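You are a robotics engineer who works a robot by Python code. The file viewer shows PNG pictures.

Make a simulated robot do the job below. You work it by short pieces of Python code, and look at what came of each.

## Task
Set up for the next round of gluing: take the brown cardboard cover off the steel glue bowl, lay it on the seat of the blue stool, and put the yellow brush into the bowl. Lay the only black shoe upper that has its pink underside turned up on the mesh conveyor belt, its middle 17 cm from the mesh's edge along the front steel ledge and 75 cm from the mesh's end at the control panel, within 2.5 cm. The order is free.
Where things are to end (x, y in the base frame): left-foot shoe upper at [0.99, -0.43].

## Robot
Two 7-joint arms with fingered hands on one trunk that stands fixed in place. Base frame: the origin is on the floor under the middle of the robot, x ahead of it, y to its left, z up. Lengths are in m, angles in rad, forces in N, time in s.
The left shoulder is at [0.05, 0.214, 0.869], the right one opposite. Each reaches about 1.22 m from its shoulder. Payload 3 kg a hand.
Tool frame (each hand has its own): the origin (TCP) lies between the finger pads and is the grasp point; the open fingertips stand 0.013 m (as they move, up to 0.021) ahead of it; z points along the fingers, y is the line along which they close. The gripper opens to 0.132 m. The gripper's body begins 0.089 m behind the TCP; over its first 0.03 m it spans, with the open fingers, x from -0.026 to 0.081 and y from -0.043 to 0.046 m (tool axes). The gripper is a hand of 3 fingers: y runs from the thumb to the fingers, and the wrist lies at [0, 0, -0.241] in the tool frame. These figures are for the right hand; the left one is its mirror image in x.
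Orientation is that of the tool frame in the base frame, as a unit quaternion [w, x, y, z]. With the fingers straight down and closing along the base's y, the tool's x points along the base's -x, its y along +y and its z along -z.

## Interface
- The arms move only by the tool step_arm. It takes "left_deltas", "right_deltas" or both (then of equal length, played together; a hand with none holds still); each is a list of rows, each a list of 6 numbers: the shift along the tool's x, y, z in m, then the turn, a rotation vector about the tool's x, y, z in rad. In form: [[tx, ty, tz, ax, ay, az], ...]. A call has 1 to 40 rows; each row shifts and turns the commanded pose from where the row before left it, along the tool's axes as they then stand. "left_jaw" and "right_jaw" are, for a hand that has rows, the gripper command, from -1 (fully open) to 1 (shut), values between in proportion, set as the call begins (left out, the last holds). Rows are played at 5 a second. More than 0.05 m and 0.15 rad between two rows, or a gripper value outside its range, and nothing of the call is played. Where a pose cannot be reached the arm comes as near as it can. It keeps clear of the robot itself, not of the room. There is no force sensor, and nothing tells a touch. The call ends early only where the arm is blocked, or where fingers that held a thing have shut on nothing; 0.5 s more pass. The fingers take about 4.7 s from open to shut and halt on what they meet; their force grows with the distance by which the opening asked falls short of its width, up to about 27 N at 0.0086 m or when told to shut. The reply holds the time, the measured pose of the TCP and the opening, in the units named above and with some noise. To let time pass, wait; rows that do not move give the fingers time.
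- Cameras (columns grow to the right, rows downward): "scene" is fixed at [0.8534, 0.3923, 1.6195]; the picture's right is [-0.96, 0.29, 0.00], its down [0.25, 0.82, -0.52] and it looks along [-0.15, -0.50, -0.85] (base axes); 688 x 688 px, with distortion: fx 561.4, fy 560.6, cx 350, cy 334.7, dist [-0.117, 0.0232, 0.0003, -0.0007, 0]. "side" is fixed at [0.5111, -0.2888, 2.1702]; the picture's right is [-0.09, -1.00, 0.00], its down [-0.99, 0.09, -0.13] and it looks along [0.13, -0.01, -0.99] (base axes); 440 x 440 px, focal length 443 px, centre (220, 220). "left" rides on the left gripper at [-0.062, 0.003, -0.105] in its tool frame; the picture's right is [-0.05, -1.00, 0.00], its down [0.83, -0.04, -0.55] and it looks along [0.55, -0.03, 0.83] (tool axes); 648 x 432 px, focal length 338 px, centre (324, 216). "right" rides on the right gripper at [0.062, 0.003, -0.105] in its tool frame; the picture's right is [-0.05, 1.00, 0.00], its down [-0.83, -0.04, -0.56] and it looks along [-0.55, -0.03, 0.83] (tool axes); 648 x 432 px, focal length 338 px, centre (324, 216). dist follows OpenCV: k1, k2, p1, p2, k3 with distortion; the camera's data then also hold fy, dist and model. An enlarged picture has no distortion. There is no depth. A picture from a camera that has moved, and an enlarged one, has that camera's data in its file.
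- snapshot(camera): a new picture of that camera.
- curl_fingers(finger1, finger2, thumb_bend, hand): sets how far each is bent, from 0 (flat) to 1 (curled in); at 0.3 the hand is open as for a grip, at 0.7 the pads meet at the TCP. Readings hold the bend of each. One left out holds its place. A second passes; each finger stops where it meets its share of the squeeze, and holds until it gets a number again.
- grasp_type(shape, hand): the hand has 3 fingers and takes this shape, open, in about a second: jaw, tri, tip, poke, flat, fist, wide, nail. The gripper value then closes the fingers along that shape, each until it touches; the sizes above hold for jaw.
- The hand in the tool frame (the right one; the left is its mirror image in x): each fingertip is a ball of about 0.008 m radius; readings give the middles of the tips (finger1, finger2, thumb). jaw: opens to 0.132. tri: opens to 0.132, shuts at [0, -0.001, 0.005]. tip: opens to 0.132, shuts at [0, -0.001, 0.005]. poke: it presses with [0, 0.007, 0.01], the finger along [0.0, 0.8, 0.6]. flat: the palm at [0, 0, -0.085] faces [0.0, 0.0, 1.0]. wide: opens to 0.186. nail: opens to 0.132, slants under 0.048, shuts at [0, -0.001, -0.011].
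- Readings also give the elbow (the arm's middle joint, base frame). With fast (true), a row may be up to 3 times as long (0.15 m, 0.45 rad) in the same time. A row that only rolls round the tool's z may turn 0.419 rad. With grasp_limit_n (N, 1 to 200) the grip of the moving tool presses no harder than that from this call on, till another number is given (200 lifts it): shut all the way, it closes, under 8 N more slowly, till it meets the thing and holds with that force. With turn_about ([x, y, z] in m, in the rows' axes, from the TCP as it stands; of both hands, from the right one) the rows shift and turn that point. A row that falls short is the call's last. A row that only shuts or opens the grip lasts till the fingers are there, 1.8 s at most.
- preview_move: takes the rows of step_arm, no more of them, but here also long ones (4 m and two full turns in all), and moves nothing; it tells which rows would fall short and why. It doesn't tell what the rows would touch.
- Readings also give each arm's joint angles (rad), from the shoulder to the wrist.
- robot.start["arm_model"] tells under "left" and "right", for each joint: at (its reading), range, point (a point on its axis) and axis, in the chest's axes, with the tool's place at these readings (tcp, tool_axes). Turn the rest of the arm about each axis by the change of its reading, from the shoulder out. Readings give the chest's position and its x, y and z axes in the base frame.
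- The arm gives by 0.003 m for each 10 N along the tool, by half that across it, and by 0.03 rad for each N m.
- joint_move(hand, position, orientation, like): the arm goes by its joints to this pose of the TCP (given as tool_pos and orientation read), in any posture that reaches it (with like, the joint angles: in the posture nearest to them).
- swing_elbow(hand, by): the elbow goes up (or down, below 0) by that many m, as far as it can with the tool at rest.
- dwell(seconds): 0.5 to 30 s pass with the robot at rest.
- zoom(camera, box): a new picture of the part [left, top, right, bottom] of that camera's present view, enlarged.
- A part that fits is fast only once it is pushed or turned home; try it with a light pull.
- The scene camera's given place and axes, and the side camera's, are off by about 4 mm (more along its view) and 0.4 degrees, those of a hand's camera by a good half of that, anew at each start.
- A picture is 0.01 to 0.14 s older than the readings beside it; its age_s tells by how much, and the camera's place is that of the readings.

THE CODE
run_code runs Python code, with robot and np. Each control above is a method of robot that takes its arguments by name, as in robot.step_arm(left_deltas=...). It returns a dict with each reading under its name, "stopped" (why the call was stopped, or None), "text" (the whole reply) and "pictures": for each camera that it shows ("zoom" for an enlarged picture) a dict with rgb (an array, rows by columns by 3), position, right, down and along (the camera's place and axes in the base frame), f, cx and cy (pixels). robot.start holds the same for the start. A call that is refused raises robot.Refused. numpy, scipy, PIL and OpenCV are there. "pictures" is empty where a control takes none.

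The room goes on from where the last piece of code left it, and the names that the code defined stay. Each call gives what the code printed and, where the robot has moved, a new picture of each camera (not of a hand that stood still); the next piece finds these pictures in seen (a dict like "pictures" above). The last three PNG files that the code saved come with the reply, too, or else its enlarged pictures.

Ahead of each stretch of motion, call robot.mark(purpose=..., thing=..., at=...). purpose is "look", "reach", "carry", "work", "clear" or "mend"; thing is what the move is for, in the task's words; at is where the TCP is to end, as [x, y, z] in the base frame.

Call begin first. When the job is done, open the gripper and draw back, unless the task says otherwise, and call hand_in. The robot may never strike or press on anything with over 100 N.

Request:
begin()

```text
The code runs in /workdir/runs/start0.
time_s: 0.0
left_tool_pos: [0.6244, 0.0869, 1.0753]
left_orientation: [0.001, 0.097, 0.995, 0.0]
left_gripper_width: 0.1317
left_shape: jaw
left_bend: [0.3, 0.3, 0.3]
left_fingertips: [[-0.0119, 0.0739, 0.0055], [0.0117, 0.0743, 0.0056], [-0.0003, -0.0752, 0.0039]]
left_joint angles: [-0.248, 0.173, 0.021, 0.253, -0.035, 0.536, 1.6]
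left_elbow: [0.384, 0.1439, 1.4144]
right_tool_pos: [0.5381, -0.3299, 1.1191]
right_orientation: [0.0, 0.098, 0.995, -0.001]
right_gripper_width: 0.1318
right_shape: jaw
right_bend: [0.3, 0.3, 0.3]
right_fingertips: [[0.0122, 0.0743, 0.0054], [-0.0117, 0.0739, 0.0051], [0.0003, -0.0758, 0.0038]]
right_joint angles: [-0.059, 0.08, 0.195, 0.307, -0.38, 0.55, -1.445]
right_elbow: [0.2899, -0.3107, 1.4517]
chest position: [-0.0003, 0.0, 0.9527]
chest axes: [[1.0, 0.0, 0.0], [0.0, 1.0, 0.0], [0.0, 0.0, 1.0]]
at 0 s; pictures: scene, right, left, side
```

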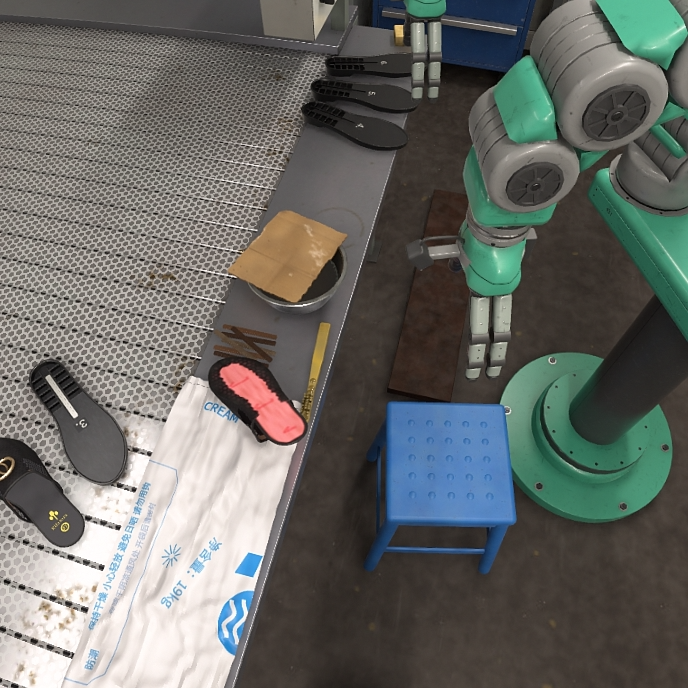

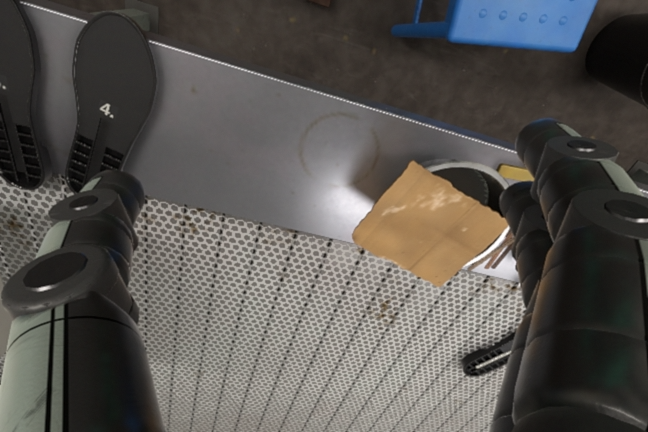

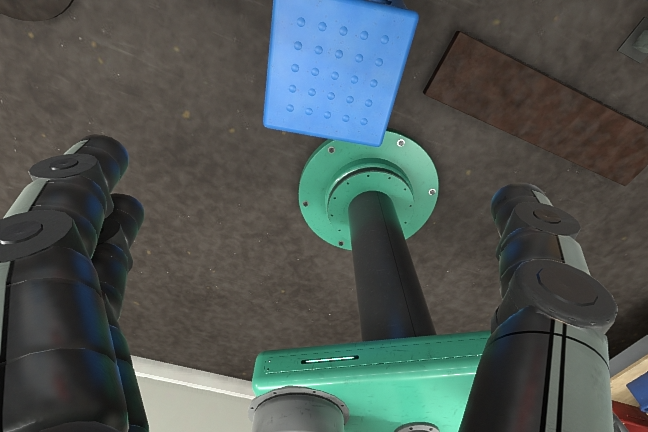

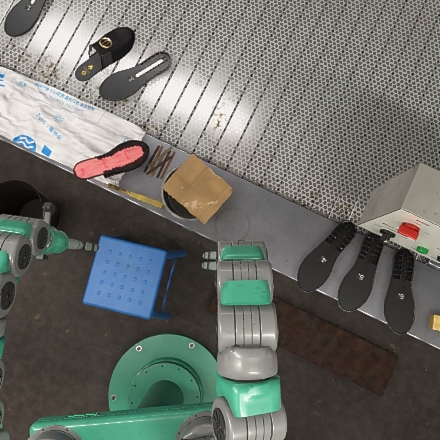

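```python
import json
from PIL import Image
S=robot.start
print(S.keys())
for k,v in S['pictures'].items():
    print(k,{a:(b if a!='rgb' else b.shape) for a,b in v.items()})
print(S['arm_model'])
z1=robot.zoom(camera='scene',box=[190,190,390,390])
z2=robot.zoom(camera='scene',box=[190,300,360,470])
z3=robot.zoom(camera='side',box=[60,100,250,290])
for z in (z1,z2,z3):
    print({a:(b if a!='rgb' else b.shape) for a,b in z['pictures']['zoom'].items()})
```

```text
dict_keys(['stopped', 'text', 'time_s', 'left_tool_pos', 'left_orientation', 'left_gripper_width', 'left_shape', 'left_bend', 'left_fingertips', 'left_joint angles', 'left_elbow', 'right_tool_pos', 'right_orientation', 'right_gripper_width', 'right_shape', 'right_bend', 'right_fingertips', 'right_joint angles', 'right_elbow', 'chest position', 'chest axes', 'pictures', 'arm_model'])
scene {'position': array([0.8534, 0.3923, 1.6195]), 'right': array([-0.9565,  0.2918,  0.    ]), 'down': array([ 0.2488,  0.8156, -0.5224]), 'along': array([-0.1524, -0.4997, -0.8527]), 'f': 561.4, 'cx': 350.0, 'cy': 334.7, 'fy': 560.6, 'dist': array([-0.117 ,  0.0232,  0.0003, -0.0007,  0.    ]), 'model': 'radial', 'age_s': 0.14, 'rgb': (688, 688, 3)}
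right {'position': array([ 0.4789, -0.3128,  1.2246]), 'right': array([ 2.460e-01,  9.693e-01, -9.000e-04]), 'down': array([ 0.8058, -0.2039,  0.5559]), 'along': array([ 0.5387, -0.1375, -0.8313]), 'f': 338.2, 'cx': 324.0, 'cy': 216.0, 'age_s': 0.127, 'rgb': (432, 648, 3)}
left {'position': array([0.6842, 0.077 , 1.181 ]), 'right': array([-1.435e-01, -9.896e-01,  3.000e-04]), 'down': array([-0.8231,  0.1195,  0.5552]), 'along': array([-0.5495,  0.0794, -0.8317]), 'f': 338.2, 'cx': 324.0, 'cy': 216.0, 'age_s': 0.126, 'rgb': (432, 648, 3)}
side {'position': array([ 0.5111, -0.2888,  2.1702]), 'right': array([-0.0881, -0.9961,  0.    ]), 'down': array([-0.9877,  0.0874, -0.1294]), 'along': array([ 0.1289, -0.0114, -0.9916]), 'f': 443.1, 'cx': 220.0, 'cy': 220.0, 'age_s': 0.115, 'rgb': (440, 440, 3)}
{'left': {'at': [-0.24731, 0.17279, 0.02042, 0.25342, -0.0356, 0.53634, 1.60117], 'range': [[-2.46091, 2.46091], [-0.41888, 0.64577], [-0.62832, 0.62832], [-0.29671, 0.64577], [-2.86234, 2.86234], [-0.68068, 0.68068], [-3.00197, 3.00197]], 'point': [[0.05, 0.2138, -0.085], [0.0875, 0.2043, 0.1459], [0.1607, 0.1874, 0.2775], [0.384, 0.1424, 0.4586], [0.4578, 0.1255, 0.4615], [0.6242, 0.0873, 0.3628], [0.6242, 0.0873, 0.3028]], 'axis': [[0.0, 0.0, 1.0], [0.7345, 2.9087, 0.0], [-1.6844, 0.4254, 0.9909], [0.8998, 3.8949, -0.1424], [-0.9739, 0.2236, -0.0387], [0.6712, 2.9239, 0.0], [-0.0003, 0.0001, 1.0]], 'slides': [False, False, False, False, False, False, False], 'tcp': [0.6242, 0.0873, 0.1214], 'tool_axes': [[-0.981, 0.1941, -0.0003], [0.1941, 0.981, 0.0], [0.0003, -0.0001, -1.0]]}, 'right': {'at': [-0.05917, 0.08063, 0.19565, 0.307, -0.38083, 0.54908, -1.44531], 'range': [[-2.46091, 2.46091], [-0.41888, 0.64577], [-0.62832, 0.62832], [-0.29671, 0.64577], [-2.86234, 2.86234], [-0.68068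, 0.68068], [-3.00197, 3.00197]], 'point': [[0.05, -0.2137, -0.085], [0.0682, -0.2127, 0.1503], [0.1049, -0.2252, 0.296], [0.2901, -0.312, 0.4952], [0.3655, -0.3173, 0.501], [0.5373, -0.3293, 0.4069], [0.5373, -0.3293, 0.3469]], 'axis': [[0.0, 0.0, -1.0], [-0.1776, 2.9947, 0.0], [1.9385, 0.115, -0.4786], [0.1457, 3.7126, 1.4818], [0.9947, -0.0695, 0.0764], [0.2092, 2.9927, -0.0003], [-0.0001, -0.0001, -1.0]], 'slides': [False, False, False, False, False, False, False], 'tcp': [0.5373, -0.3293, 0.1655], 'tool_axes': [[-0.981, 0.1941, 0.0001], [0.1941, 0.981, -0.0001], [-0.0001, -0.0001, -1.0]]}}
{'position': array([0.8534, 0.3923, 1.6195]), 'right': array([-0.9565,  0.2918,  0.    ]), 'down': array([ 0.2488,  0.8156, -0.5224]), 'along': array([-0.1524, -0.4997, -0.8527]), 'f': 1898.8, 'cx': 550.9, 'cy': 498.8, 'age_s': 0.14, 'rgb': (688, 688, 3)}
{'position': array([0.8534, 0.3923, 1.6195]), 'right': array([-0.9565,  0.2918,  0.    ]), 'down': array([ 0.2488,  0.8156, -0.5224]), 'along': array([-0.1524, -0.4997, -0.8527]), 'f': 2236.1, 'cx': 647.4, 'cy': 139.8, 'age_s': 0.14, 'rgb': (688, 688, 3)}
{'position': array([ 0.5111, -0.2888,  2.1702]), 'right': array([-0.0881, -0.9961,  0.    ]), 'down': array([-0.9877,  0.0874, -0.1294]), 'along': array([ 0.1289, -0.0114, -0.9916]), 'f': 1026.1, 'cx': 370.5, 'cy': 277.9, 'age_s': 0.115, 'rgb': (440, 440, 3)}
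at 0 s; pictures: 002_zoom.png, 003_zoom.png, 004_zoom.png
```

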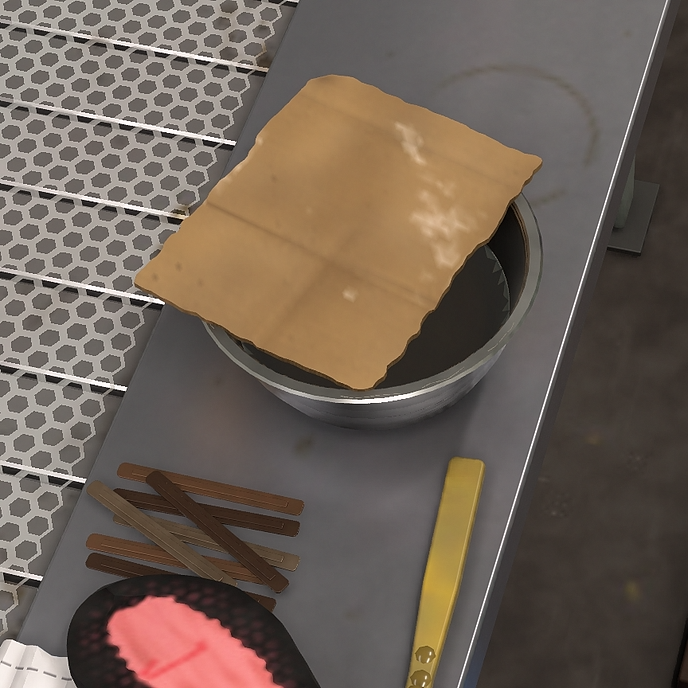

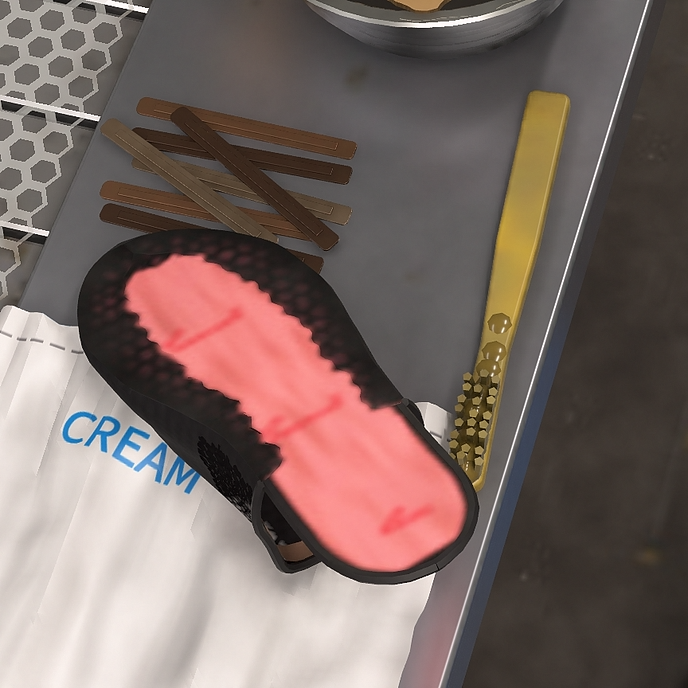

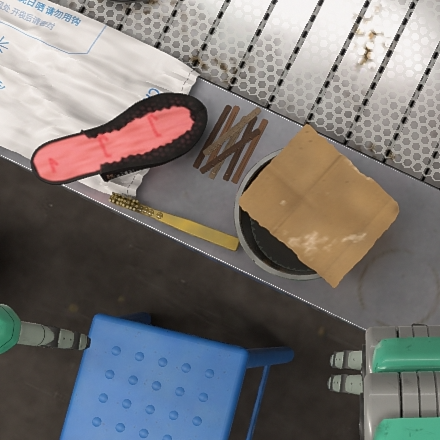

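```python
import cv2
from scipy.spatial.transform import Rotation as Rot
def ray(c,u,v):
    fy=c.get('fy',c['f'])
    if 'dist' in c:
        K=np.array([[c['f'],0,c['cx']],[0,fy,c['cy']],[0,0,1.]])
        p=cv2.undistortPoints(np.array([[[u,v]]],float),K,np.array(c['dist'],float))[0,0]
        x,y=p
    else:
        x=(u-c['cx'])/c['f'];y=(v-c['cy'])/fy
    d=x*np.array(c['right'])+y*np.array(c['down'])+np.array(c['along'])
    return np.array(c['position']),d/np.linalg.norm(d)
def onz(c,u,v,z):
    o,d=ray(c,u,v);return o+d*(z-o[2])/d[2]
def tri(*obs):
    A=np.zeros((3,3));b=np.zeros(3);rs=[]
    for c,u,v in obs:
        o,d=ray(c,u,v);M=np.eye(3)-np.outer(d,d);A+=M;b+=M@o;rs.append((o,M))
    p=np.linalg.solve(A,b)
    return p.round(4),[round(float(np.linalg.norm(M@(p-o))),4) for o,M in rs]
def proj(c,p):
    q=np.array(p)-c['position'];x=q@c['right']/(q@c['along']);y=q@c['down']/(q@c['along'])
    if 'dist' in c:
        k1,k2,p1,p2,k3=c['dist'];r2=x*x+y*y;f=1+k1*r2+k2*r2*r2
        x,y=x*f+2*p1*x*y+p2*(r2+2*x*x),y*f+p1*(r2+2*y*y)+2*p2*x*y
    return np.array([c['cx']+c['f']*x,c['cy']+c.get('fy',c['f'])*y])
def Z(cam,box): return robot.zoom(camera=cam,box=box)['pictures']['zoom']
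def save(c,name,s=1):
    im=Image.fromarray(c['rgb'] if isinstance(c,dict) else c)
    if s!=1: im=im.resize((int(im.width*s),int(im.height*s)),Image.LANCZOS)
    im.save(name)
sc1=z1['pictures']['zoom'];sc2=z2['pictures']['zoom'];sd1=z3['pictures']['zoom']
P0=S['pictures']
sd2=Z('side',[152,142,242,232])
sd3=Z('side',[68,120,168,220])
r1=Z('right',[335,145,545,295])
save(sd2,'a.png',2);save(sd3,'b.png',2);save(r1,'c.png',1.5)
print(r1['rgb'].shape)
```

```text
(432, 648, 3)
at 0 s; pictures: a.png, b.png, c.png
```

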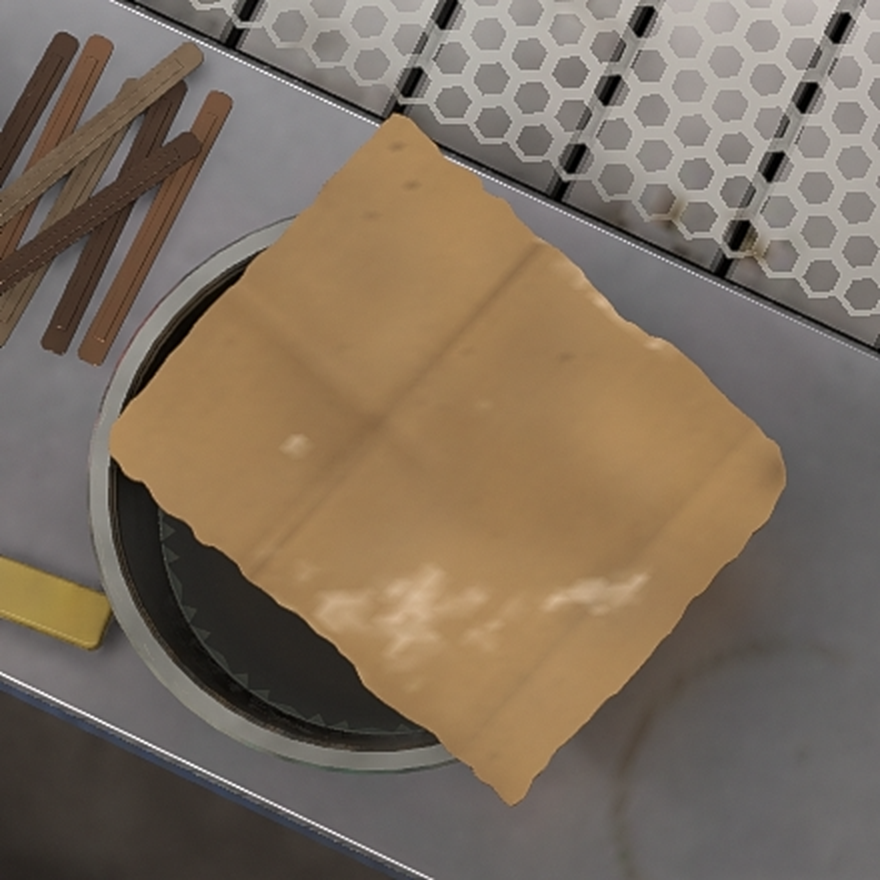

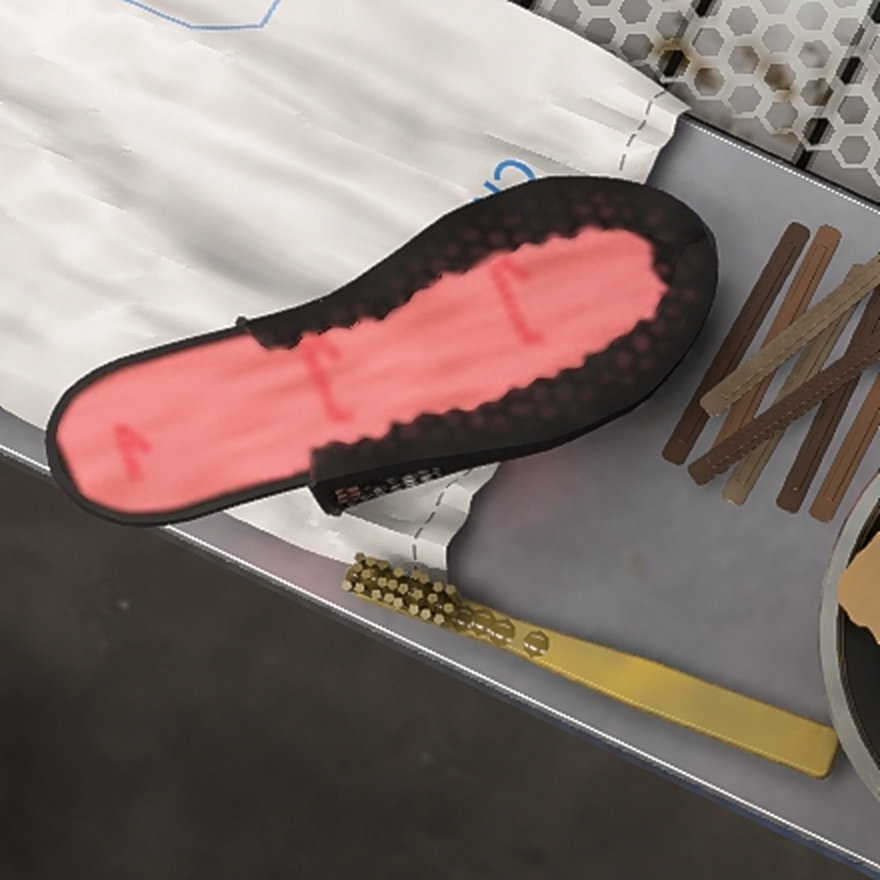

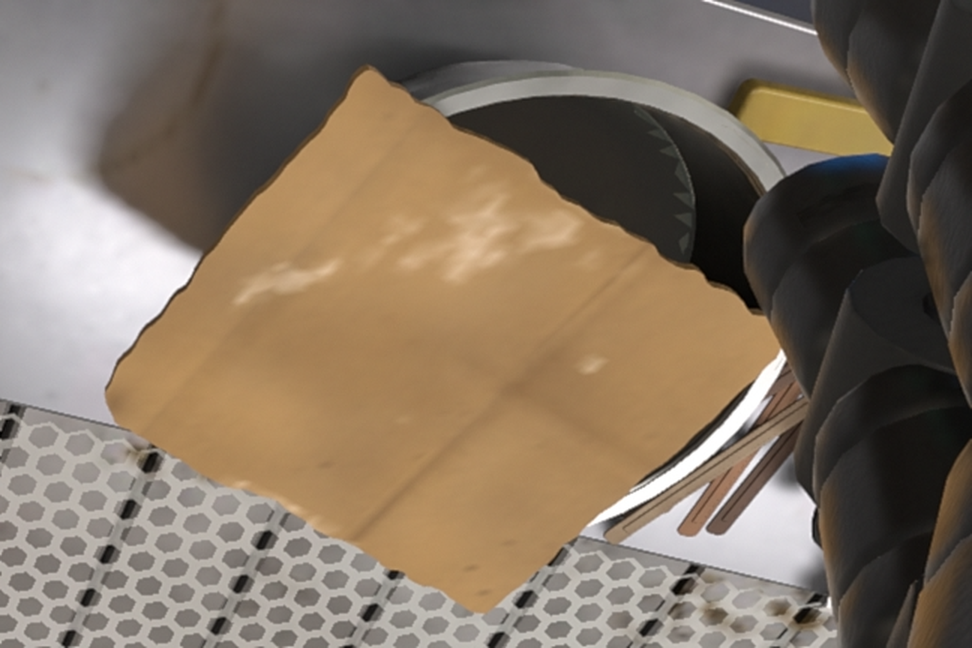

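```python
def U(c,u,v,s=1): return (c,(u+.5)/s-.5,(v+.5)/s-.5)
F={}
F['A']=[U(sc1,134,282),U(sd2,398,114,2),U(r1,485,612,1.5)]
F['B']=[U(sc1,366,388),U(sd2,110,445,2)]
F['C']=[U(sc1,542,159),U(sd2,514,805,2),U(r1,367,68,1.5)]
F['D']=[U(sc1,325,76),U(sd2,785,465,2),U(r1,108,402,1.5)]
F['spot']=[U(sc1,349,294),U(sd2,295,445,2),U(r1,591,365,1.5)]
F['spot2']=[U(sc1,181,268),U(sd2,411,185,2),U(r1,472,568,1.5)]
F['brushend_out']=[U(sc1,483,461),U(sd3,826,775,2),U(r1,750,83,1.5)]
F['brushdrop']=[U(sc2,499,323),U(sd3,537,641,2)]
F['strap1']=[U(sc2,356,150),U(sd3,819,519,2)]
F['strap1b']=[U(sc2,137,105),U(sd2,222,92,2)]
F['strap_tan']=[U(sc2,102,124),U(sd2,200,50,2),U(r1,608,538,1.5)]
F['strap_or']=[U(sc2,101,189),U(sd2,103,36,2),U(r1,686,534,1.5)]
F['strap_dk']=[U(sc2,100,213),U(sd2,68,34,2),U(r1,715,533,1.5)]
F['heelmark']=[U(sc2,384,528),U(sd3,122,428,2)]
F['heelmark2']=[U(sc2,432,511),U(sd3,133,481,2)]
F['midmark']=[U(sc2,268,434),U(sd3,313,344,2)]
F['midmark2']=[U(sc2,339,405),U(sd3,334,417,2)]
F['toemark']=[U(sc2,168,348),U(sd3,498,260,2)]
F['toemark2']=[U(sc2,240,315),U(sd3,527,341,2)]
for k,o in F.items():
    print(k,tri(*o), tri(*o[:2]) if len(o)>2 else '', tri(o[0],o[2]) if len(o)>2 else '')
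st1=Z('scene',[360,380,540,560]);st2=Z('side',[70,220,190,340]);st3=Z('left',[230,0,455,150])
save(st1,'a.png');save(st2,'b.png',2);save(st3,'c.png',1.5)
```

```text
A (array([ 0.8854, -0.2371,  0.8598]), [0.0041, 0.0062, 0.0029]) (array([ 0.886 , -0.2377,  0.8618]), [0.005, 0.005]) (array([ 0.8812, -0.2359,  0.8609]), [0.0002, 0.0002])
B (array([ 0.7899, -0.1408,  0.8614]), [0.0049, 0.0049])  
C (array([ 0.6661, -0.2547,  0.862 ]), [0.0049, 0.0067, 0.0019]) (array([ 0.6669, -0.2547,  0.8636]), [0.0057, 0.0057]) (array([ 0.6625, -0.2536,  0.8628]), [0.0013, 0.0013])
D (array([ 0.7622, -0.3463,  0.8606]), [0.0057, 0.0082, 0.0031]) (array([ 0.763 , -0.3463,  0.8636]), [0.0068, 0.0068]) (array([ 0.757 , -0.3441,  0.8626]), [0.0004, 0.0004])
spot (array([ 0.7837, -0.1979,  0.8607]), [0.0042, 0.006, 0.002]) (array([ 0.7843, -0.1976,  0.8633]), [0.005, 0.005]) (array([ 0.7801, -0.1974,  0.8613]), [0.0007, 0.0007])
spot2 (array([ 0.8619, -0.2395,  0.8602]), [0.005, 0.0067, 0.0021]) (array([ 0.8623, -0.2397,  0.8622]), [0.0058, 0.0058]) (array([ 0.8574, -0.2384,  0.8613]), [0.0008, 0.0008])
brushend_out (array([ 0.7372, -0.1244,  0.7939]), [0.0046, 0.0069, 0.0025]) (array([ 0.7382, -0.1241,  0.7973]), [0.0056, 0.0056]) (array([ 0.7334, -0.1241,  0.7942]), [0.0009, 0.0009])
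brushdrop (array([ 0.7955, -0.0248,  0.7984]), [0.0055, 0.0055])  
strap1 (array([ 0.8327, -0.1278,  0.7907]), [0.0056, 0.0056])  
strap1b (array([ 0.9191, -0.1782,  0.7906]), [0.0051, 0.0051])  
strap_tan (array([ 0.934 , -0.1717,  0.7888]), [0.0032, 0.0056, 0.0031]) (array([ 0.9346, -0.1724,  0.7909]), [0.0042, 0.0042]) (array([ 0.9303, -0.1707,  0.7897]), [0.0006, 0.0006])
strap_or (array([ 0.941 , -0.1403,  0.7873]), [0.004, 0.0064, 0.0029]) (array([ 0.9415, -0.1407,  0.7901]), [0.0051, 0.0051]) (array([ 0.9368, -0.1396,  0.7882]), [0.0001, 0.0001])
strap_dk (array([ 0.9432, -0.1289,  0.7871]), [0.0038, 0.006, 0.0027]) (array([ 0.9437, -0.1293,  0.7894]), [0.0048, 0.0048]) (array([ 0.9393, -0.1282,  0.7879]), [0.0, 0.0])
heelmark (array([0.8602, 0.0897, 0.8966]), [0.0045, 0.0045])  
heelmark2 (array([0.8427, 0.0876, 0.8942]), [0.0042, 0.0042])  
midmark (array([0.8919, 0.0308, 0.8693]), [0.004, 0.004])  
midmark2 (array([0.8653, 0.0259, 0.8675]), [0.0049, 0.0049])  
toemark (array([ 0.9233, -0.0288,  0.8427]), [0.0048, 0.0048])  
toemark2 (array([ 0.8941, -0.0364,  0.8398]), [0.0049, 0.0049])
at 0 s; pictures: a.png, b.png, c.png
```

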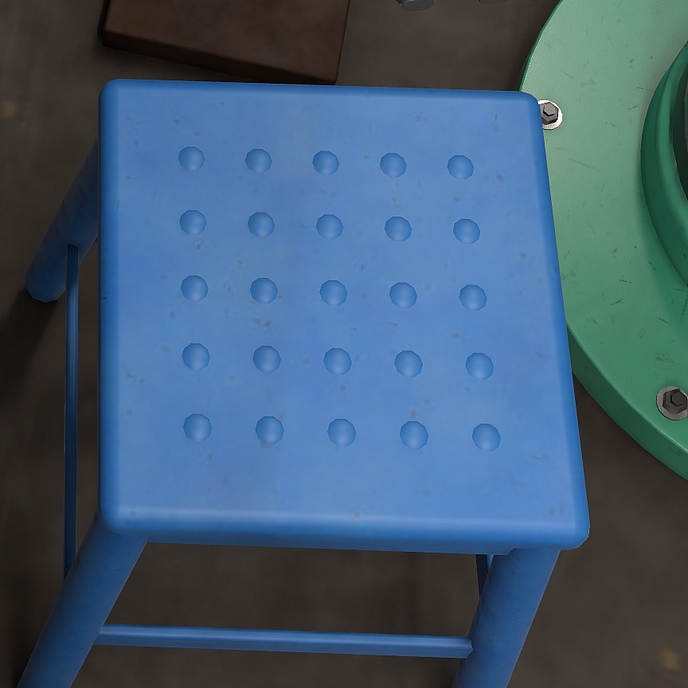

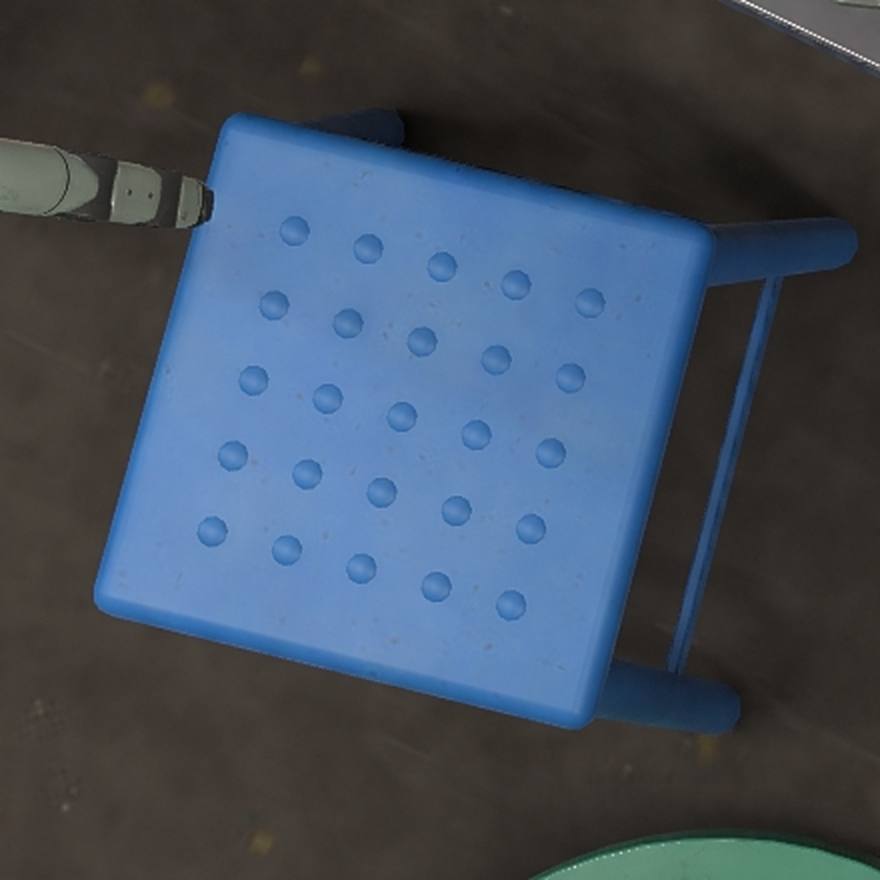

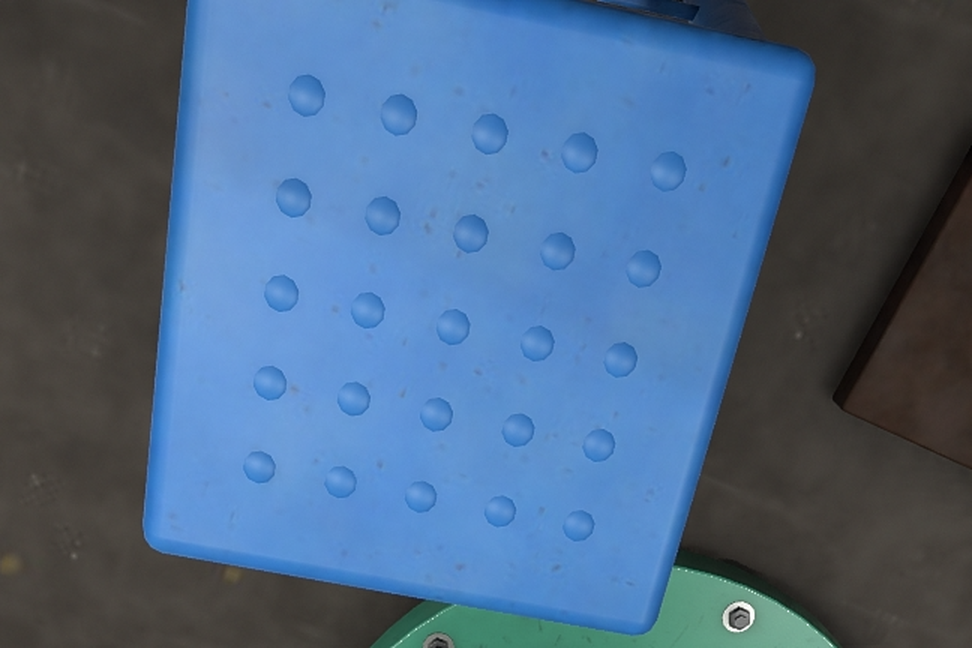

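```python
F['s00']=[U(st1,198,427),U(st2,295,231,2),U(st3,306,95,1.5)]
F['s04']=[U(st1,191,158),U(st2,590,303,2),U(st3,668,171,1.5)]
F['s40']=[U(st1,486,436),U(st2,212,531,2),U(st3,259,466,1.5)]
F['s44']=[U(st1,460,167),U(st2,511,605,2),U(st3,578,525,1.5)]
F['s22']=[U(st1,333,292),U(st2,402,416,2),U(st3,453,327,1.5)]
from scipy.optimize import least_squares
names=['scene','side','right','left']
def which(c):
    return int(np.argmin([np.linalg.norm(c['position']-P0[n]['position']) for n in names]))
keys=list(F)
X0=np.array([tri(*F[k])[0] for k in keys])
def corr(c,d):
    R=Rot.from_rotvec(d[3:]).as_matrix();c2=dict(c);c2['position']=c['position']+d[:3]
    for a in('right','down','along'):c2[a]=R@c[a]
    return c2
sig=np.array([[.004,.004,.006]+[.005]*3]*2+[[.0025]*3+[.003]*3]*2)
def res(x):
    D=x[:24].reshape(4,6);X=x[24:].reshape(-1,3);r=list((D/sig).ravel())
    for k,p in zip(keys,X):
        for c,u,v in F[k]:
            o,d=ray(corr(c,D[which(c)]),u,v);q=p-o
            r+=list((q-d*(q@d))/.0007)
    return np.array(r)
sol=least_squares(res,np.r_[np.zeros(24),X0.ravel()])
DD=sol.x[:24].reshape(4,6);print(DD.round(4),sol.cost)
XX=dict(zip(keys,sol.x[24:].reshape(-1,3)))
for k in keys:print(k,XX[k].round(4))
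e1=Z('scene',[230,0,450,220]);e2=Z('side',[280,140,440,300]);e3=Z('scene',[0,0,344,344])
save(e1,'a.png');save(e2,'b.png',2);save(e3,'c.png')
```

```text
[[ 0.0012 -0.0003 -0.0044  0.001  -0.0017  0.0056]
 [-0.0027  0.0011  0.0005  0.0012  0.0026 -0.001 ]
 [ 0.0006 -0.0005 -0.0004 -0.0004  0.0003 -0.0014]
 [-0.      0.0002  0.0011  0.0003  0.0004  0.0002]] 11.867611011600271
A [ 0.8871 -0.2362  0.8551]
B [ 0.7904 -0.1395  0.8547]
C [ 0.6673 -0.2542  0.8563]
D [ 0.7639 -0.3462  0.8549]
spot [ 0.7851 -0.1969  0.856 ]
spot2 [ 0.8635 -0.2387  0.8555]
brushend_out [ 0.7383 -0.1232  0.7891]
brushdrop [ 0.7957 -0.0231  0.7921]
strap1 [ 0.8333 -0.1263  0.7837]
strap1b [ 0.9202 -0.1767  0.7833]
strap_tan [ 0.9356 -0.1705  0.7841]
strap_or [ 0.9426 -0.139   0.7828]
strap_dk [ 0.9448 -0.1275  0.7826]
heelmark [0.8602 0.0919 0.8918]
heelmark2 [0.8426 0.0897 0.8894]
midmark [0.8921 0.0331 0.864 ]
midmark2 [0.8656 0.028  0.8621]
toemark [ 0.9239 -0.0267  0.8368]
toemark2 [ 0.8946 -0.0344  0.8338]
s00 [0.6419 0.1265 0.4639]
s04 [ 0.5907 -0.0253  0.4642]
s40 [0.4907 0.1776 0.4658]
s44 [0.4391 0.0262 0.4642]
s22 [0.5407 0.0762 0.4652]
at 0 s; pictures: a.png, b.png, c.png
```

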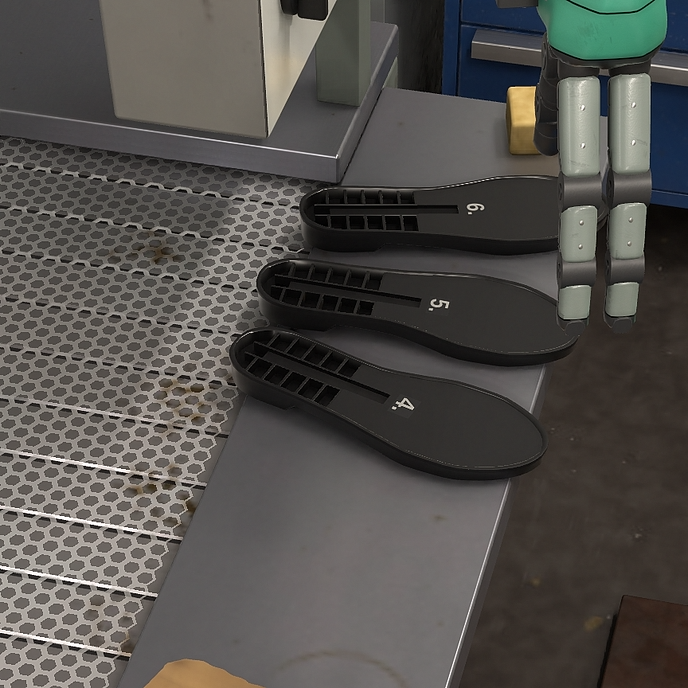

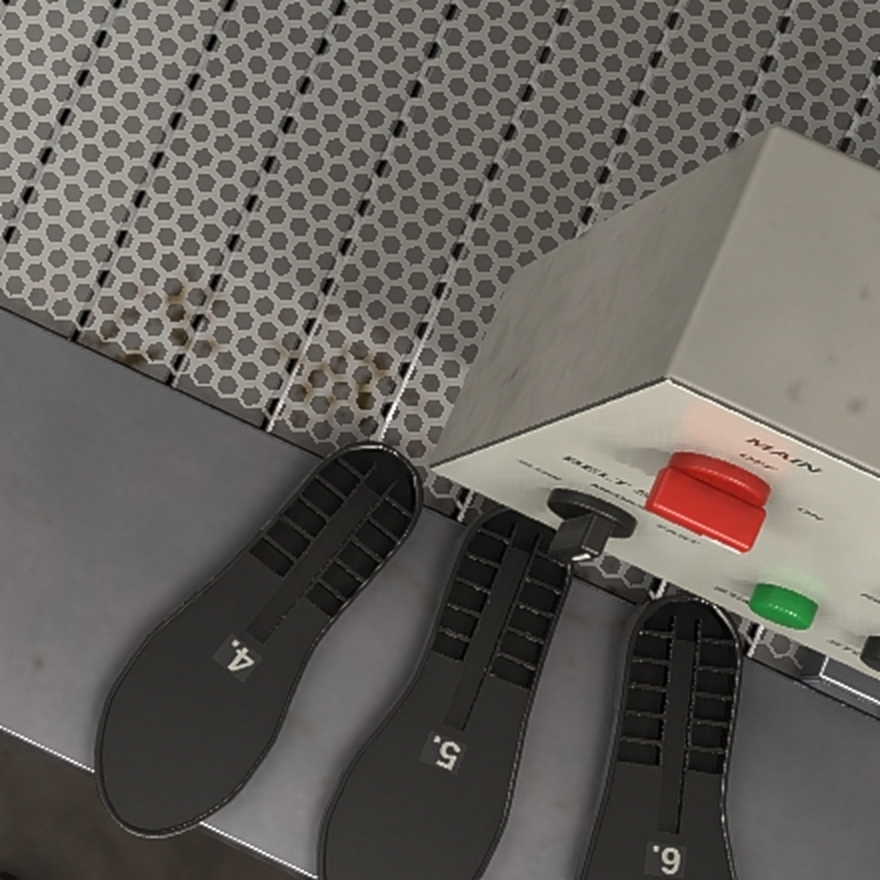

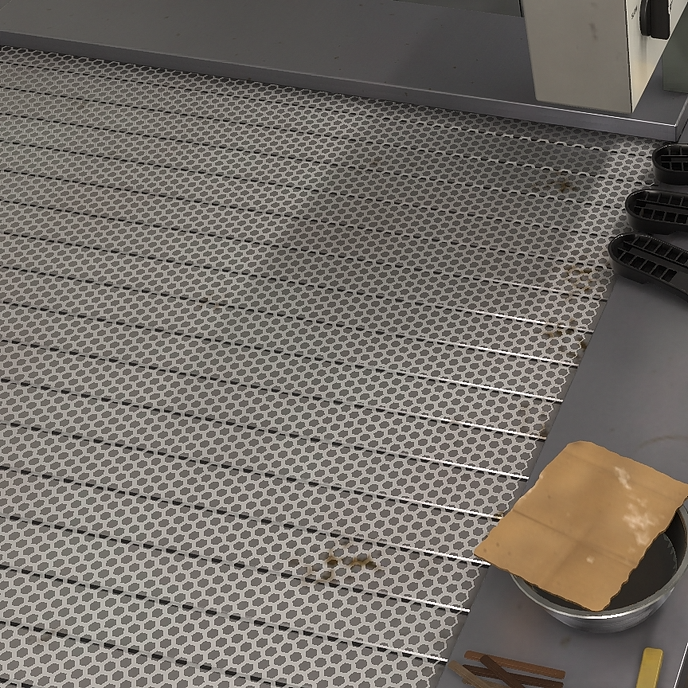

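```python
def Rq(q): return Rot.from_quat([q[1],q[2],q[3],q[0]]).as_matrix()
def tips(r,h):
    return np.array(r[h+'_tool_pos'])+np.array(r[h+'_fingertips'])@Rq(r[h+'_orientation']).T
def C(c): return corr(c,DD[which(c)])
def draw(c,pts,s=1,rad=None,col=(255,0,0),img=None):
    im=cv2.resize(c['rgb'],None,fx=s,fy=s,interpolation=cv2.INTER_CUBIC) if img is None else img
    for p in pts:
        uv=(proj(c,p)+.5)*s-.5
        r=2 if rad is None else rad*c['f']*s/((np.array(p)-c['position'])@c['along'])
        cv2.circle(im,tuple(int(round(a*16)) for a in uv),int(r*16),col,1,cv2.LINE_AA,4)
    return im
ims=[];tz={}
for cam,h,w in(('scene','left',115),('scene','right',115),('side','left',74),('side','right',74)):
    T=tips(S,h);uv=proj(P0[cam],T[2] if (cam,h)==('side','left') else T[:2].mean(0))
    c=Z(cam,[int(uv[0]-w/2),int(uv[1]-w/2),int(uv[0]-w/2)+w,int(uv[1]-w/2)+w]);tz[cam,h]=c
    s=688/c['rgb'].shape[0]
    im=draw(c,T,s,.008);im=draw(C(c),T,s,.008,(0,255,0),im);ims.append(im)
save(np.hstack(ims[:2]),'a.png');save(np.hstack(ims[2:]),'b.png')
r2=Z('right',[0,0,330,220]);save(r2,'c.png',1.5)
```

```text
at 0 s; pictures: a.png, b.png, c.png
```

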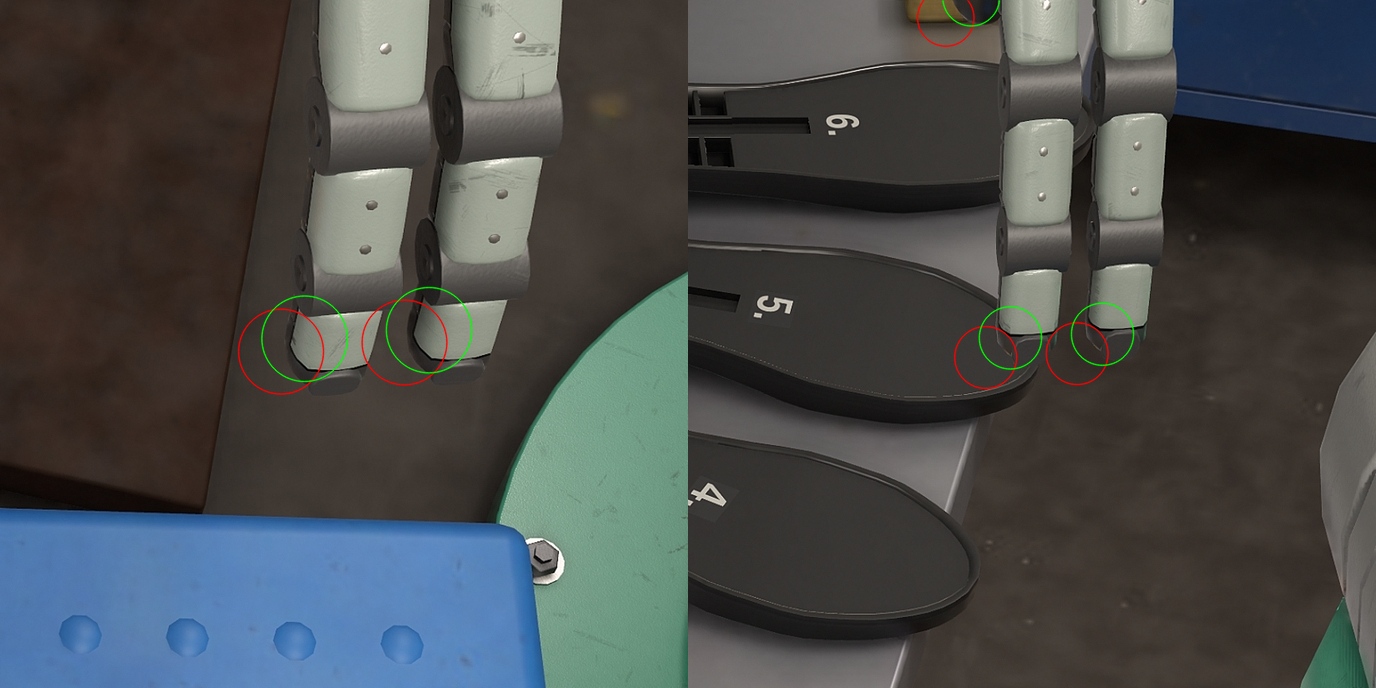

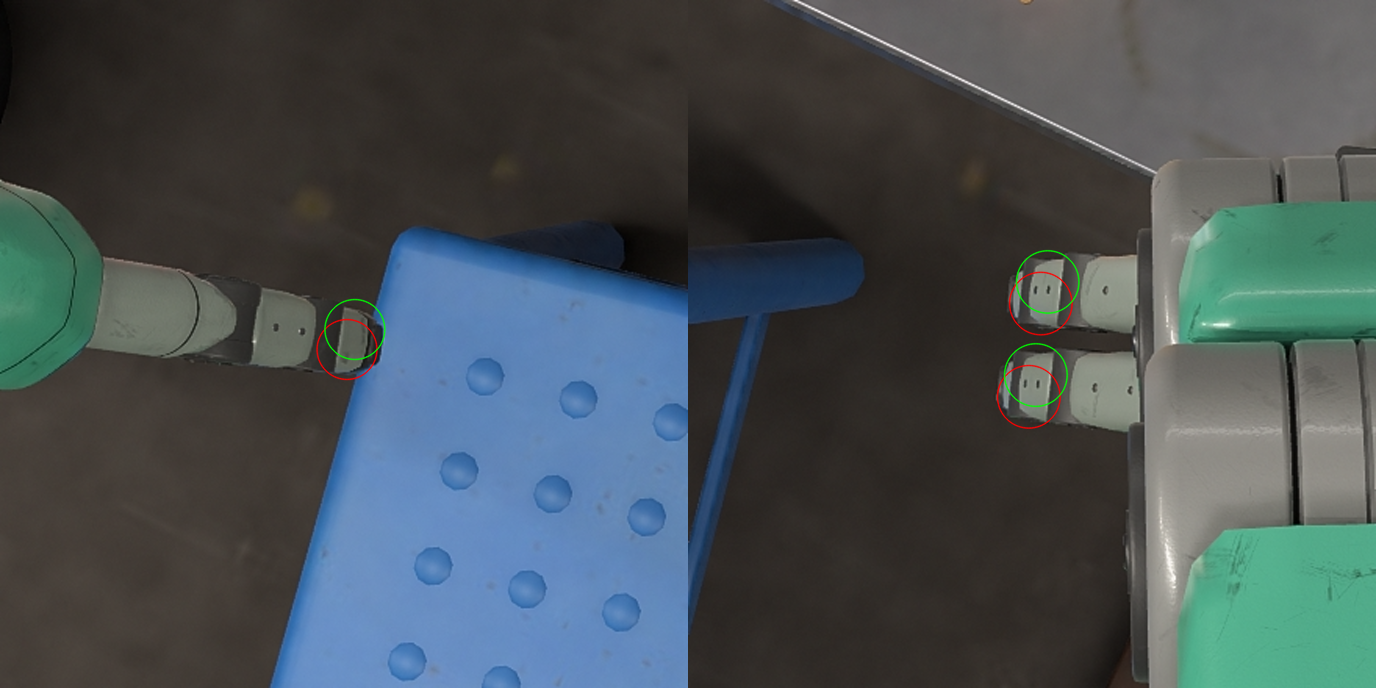

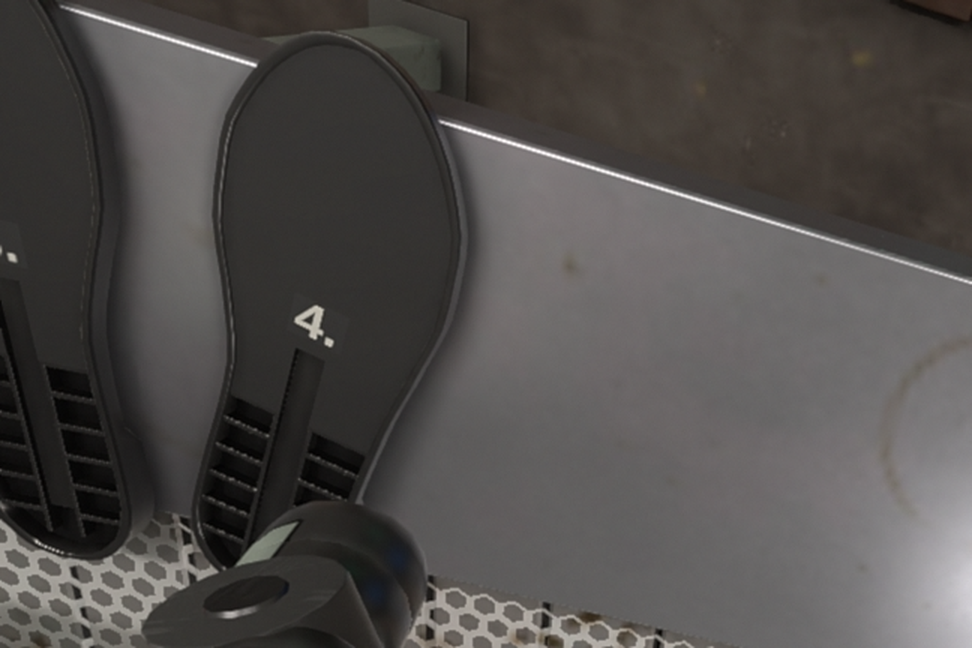

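```python
F['dot4']=[U(e1,398,411),U(e2,236,644,2),U(r2,329,342,1.5)]
F['dot5']=[U(e1,432,310),U(e2,433,738,2),U(r2,13,258,1.5)]
F['stain']=[U(e1,438,518),U(e2,38,663,2),U(r2,571,265,1.5)]
TL=tips(S,'left');TR=tips(S,'right');ss=688/440
KN=[(TL[0],U(tz['scene','left'],331,353)),(TL[1],U(tz['scene','left'],455,344)),(TR[1],U(tz['scene','right'],335,329)),(TR[0],U(tz['scene','right'],426,325)),
(TL[2],U(tz['side','left'],351,343,ss)),(TR[1],U(tz['side','right'],355,290,ss)),(TR[0],U(tz['side','right'],344,384,ss))]
keys=list(F);X0=np.array([tri(*F[k])[0] for k in keys])
def res2(x):
    D=x[:24].reshape(4,6);r=list(res(x))
    for p,(c,u,v) in KN:
        o,d=ray(corr(c,D[which(c)]),u,v);q=p-o
        r+=list((q-d*(q@d))/.0012)
    return np.array(r)
sol=least_squares(res2,np.r_[np.zeros(24),X0.ravel()])
DD=sol.x[:24].reshape(4,6);print(DD.round(4),sol.cost,sol.fun[-21:].round(1))
XX=dict(zip(keys,sol.x[24:].reshape(-1,3)))
for k in keys:print(k,XX[k].round(4))
def T3(*o): return tri(*[(C(c),u,v) for c,u,v in o])
def OZ(o,z): return onz(C(o[0]),o[1],o[2],z).round(4)
zt=0.78
print('mesh edge',[OZ(o,zt) for o in (U(sd2,145,0,2),U(sd2,880,355,2),U(e2,0,305,2),U(e2,268,431,2),U(e1,121,688),U(e1,243,399))])
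print('front edge',[OZ(o,zt) for o in (U(sd3,0,449,2),U(sd3,870,868,2),U(e2,0,727,2),U(e2,300,872,2),U(sc2,440,688),U(sc2,649,0),U(e1,450,688),U(r2,440,121,1.5),U(r2,970,283,1.5))])
print('end',[OZ(o,zt) for o in (U(e1,338,183),U(e1,0,135),U(e3,0,45),U(e2,818,680,2))])
rim1=[U(sd2,295,214,2),U(sd2,190,272,2),U(sd2,120,358,2),U(sd2,87,480,2),U(sd2,112,608,2),U(sd2,200,717,2),U(sd2,340,771,2),U(sd2,450,763,2)]
rim2=[U(sc1,203,322),U(sc1,240,366),U(sc1,300,395),U(sc1,370,403),U(sc1,450,385),U(sc1,510,337),U(sc1,542,260),U(sc1,524,196)]
def rr(x): return [np.linalg.norm(OZ2(o,x[2])[:2]-x[:2])-x[3] for o in rim1+rim2]
def OZ2(o,z): return onz(C(o[0]),o[1],o[2],z)
s=least_squares(rr,[.77,-.22,.85,.09]);print(s.x,s.fun.round(4))
```

```text
[[ 0.0031 -0.0053 -0.0079  0.0017 -0.0018  0.0051]
 [-0.0011  0.0004 -0.0047  0.0014  0.0016 -0.0023]
 [ 0.0026 -0.0012 -0.0016  0.0008 -0.0006 -0.0034]
 [ 0.0016 -0.001   0.0007 -0.001  -0.0013  0.0002]] 24.521666204416427 [ 0.4 -1.   0.2  0.2 -0.9  0.3  0.   0.5 -0.6 -0.3  0.7 -0.7  0.9  0.7
  0.3 -0.2 -0.5 -0.  -0.1 -0.3 -0. ]
A [ 0.8886 -0.2374  0.8553]
B [ 0.7923 -0.1409  0.8551]
C [ 0.6696 -0.2551  0.8561]
D [ 0.7658 -0.3469  0.8545]
spot [ 0.787  -0.1981  0.8561]
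spot2 [ 0.8651 -0.2398  0.8556]
brushend_out [ 0.7404 -0.1246  0.7898]
brushdrop [ 0.7977 -0.025   0.7932]
strap1 [ 0.8351 -0.1278  0.7845]
strap1b [ 0.9215 -0.1781  0.784 ]
strap_tan [ 0.9369 -0.1719  0.7848]
strap_or [ 0.9438 -0.1406  0.7836]
strap_dk [ 0.946  -0.1292  0.7835]
heelmark [0.8619 0.0893 0.8927]
heelmark2 [0.8445 0.0871 0.8903]
midmark [0.8937 0.0307 0.8648]
midmark2 [0.8672 0.0257 0.863 ]
toemark [ 0.9252 -0.0287  0.8377]
toemark2 [ 0.8961 -0.0364  0.8346]
s00 [0.6449 0.124  0.4671]
s04 [ 0.5939 -0.027   0.4669]
s40 [0.4947 0.1749 0.4691]
s44 [0.4432 0.0243 0.4671]
s22 [0.5443 0.074  0.4682]
dot4 [ 0.5423 -0.6074  0.796 ]
dot5 [ 0.4807 -0.7101  0.7996]
stain [ 0.5426 -0.4984  0.7833]
mesh edge [array([ 0.9561, -0.1549,  0.78  ]), array([ 0.8152, -0.3848,  0.78  ]), array([ 0.7491, -0.4994,  0.78  ]), array([ 0.6622, -0.6445,  0.78  ]), array([ 0.8003, -0.4057,  0.78  ]), array([ 0.6463, -0.6737,  0.78  ])]
front edge [array([0.8894, 0.1673, 0.78  ]), array([ 0.7075, -0.1362,  0.78  ]), array([ 0.5085, -0.4734,  0.78  ]), array([ 0.4131, -0.6321,  0.78  ]), array([0.857 , 0.1114, 0.78  ]), array([ 0.69  , -0.1699,  0.78  ]), array([ 0.5855, -0.3411,  0.78  ]), array([ 0.479 , -0.5245,  0.78  ]), array([ 0.5923, -0.3356,  0.78  ])]
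end [array([ 0.4965, -0.9281,  0.78  ]), array([ 0.7652, -1.0856,  0.78  ]), array([ 1.4061, -1.4628,  0.78  ]), array([ 0.4929, -0.937 ,  0.78  ])]
[ 0.77266514 -0.22121555  0.85178367  0.08926039] [ 0.0003 -0.0002 -0.0001 -0.      0.0002  0.0005  0.0002  0.0002 -0.
  0.     -0.0003 -0.      0.0008 -0.0009 -0.0005 -0.0001]
at 0 s; pictures: none, as the robot has not moved
```

```python
e4=Z('scene',[290,0,405,115]);e5=Z('side',[366,225,440,299])
save(e4,'a.png');save(e5,'b.png',2)
u=np.array([.5147,.8574,0]);n=np.array([.8574,-.5147,0]);tg=np.array([.99,-.43,.78])
for o in (U(e1,385,88),U(e1,505,99),U(e1,338,183)):
    p=OZ(o,.78);print(p,(tg-p)@u,(tg-p)@n)
im=draw(C(P0['scene']),[tg,tg-.17*n,tg-.75*u,tg-.75*u-.17*n],1.5,.01);save(im,'c.png')
```

```text
[ 0.4142 -1.0585  0.78  ] 0.8352401600000001 0.17020196999999998
[ 0.3149 -1.0097  0.78  ] 0.8445087500000001 0.28045914999999993
[ 0.4965 -0.9281  0.78  ] 0.6810753900000001 0.16675483
at 0 s; pictures: a.png, b.png, c.png
```

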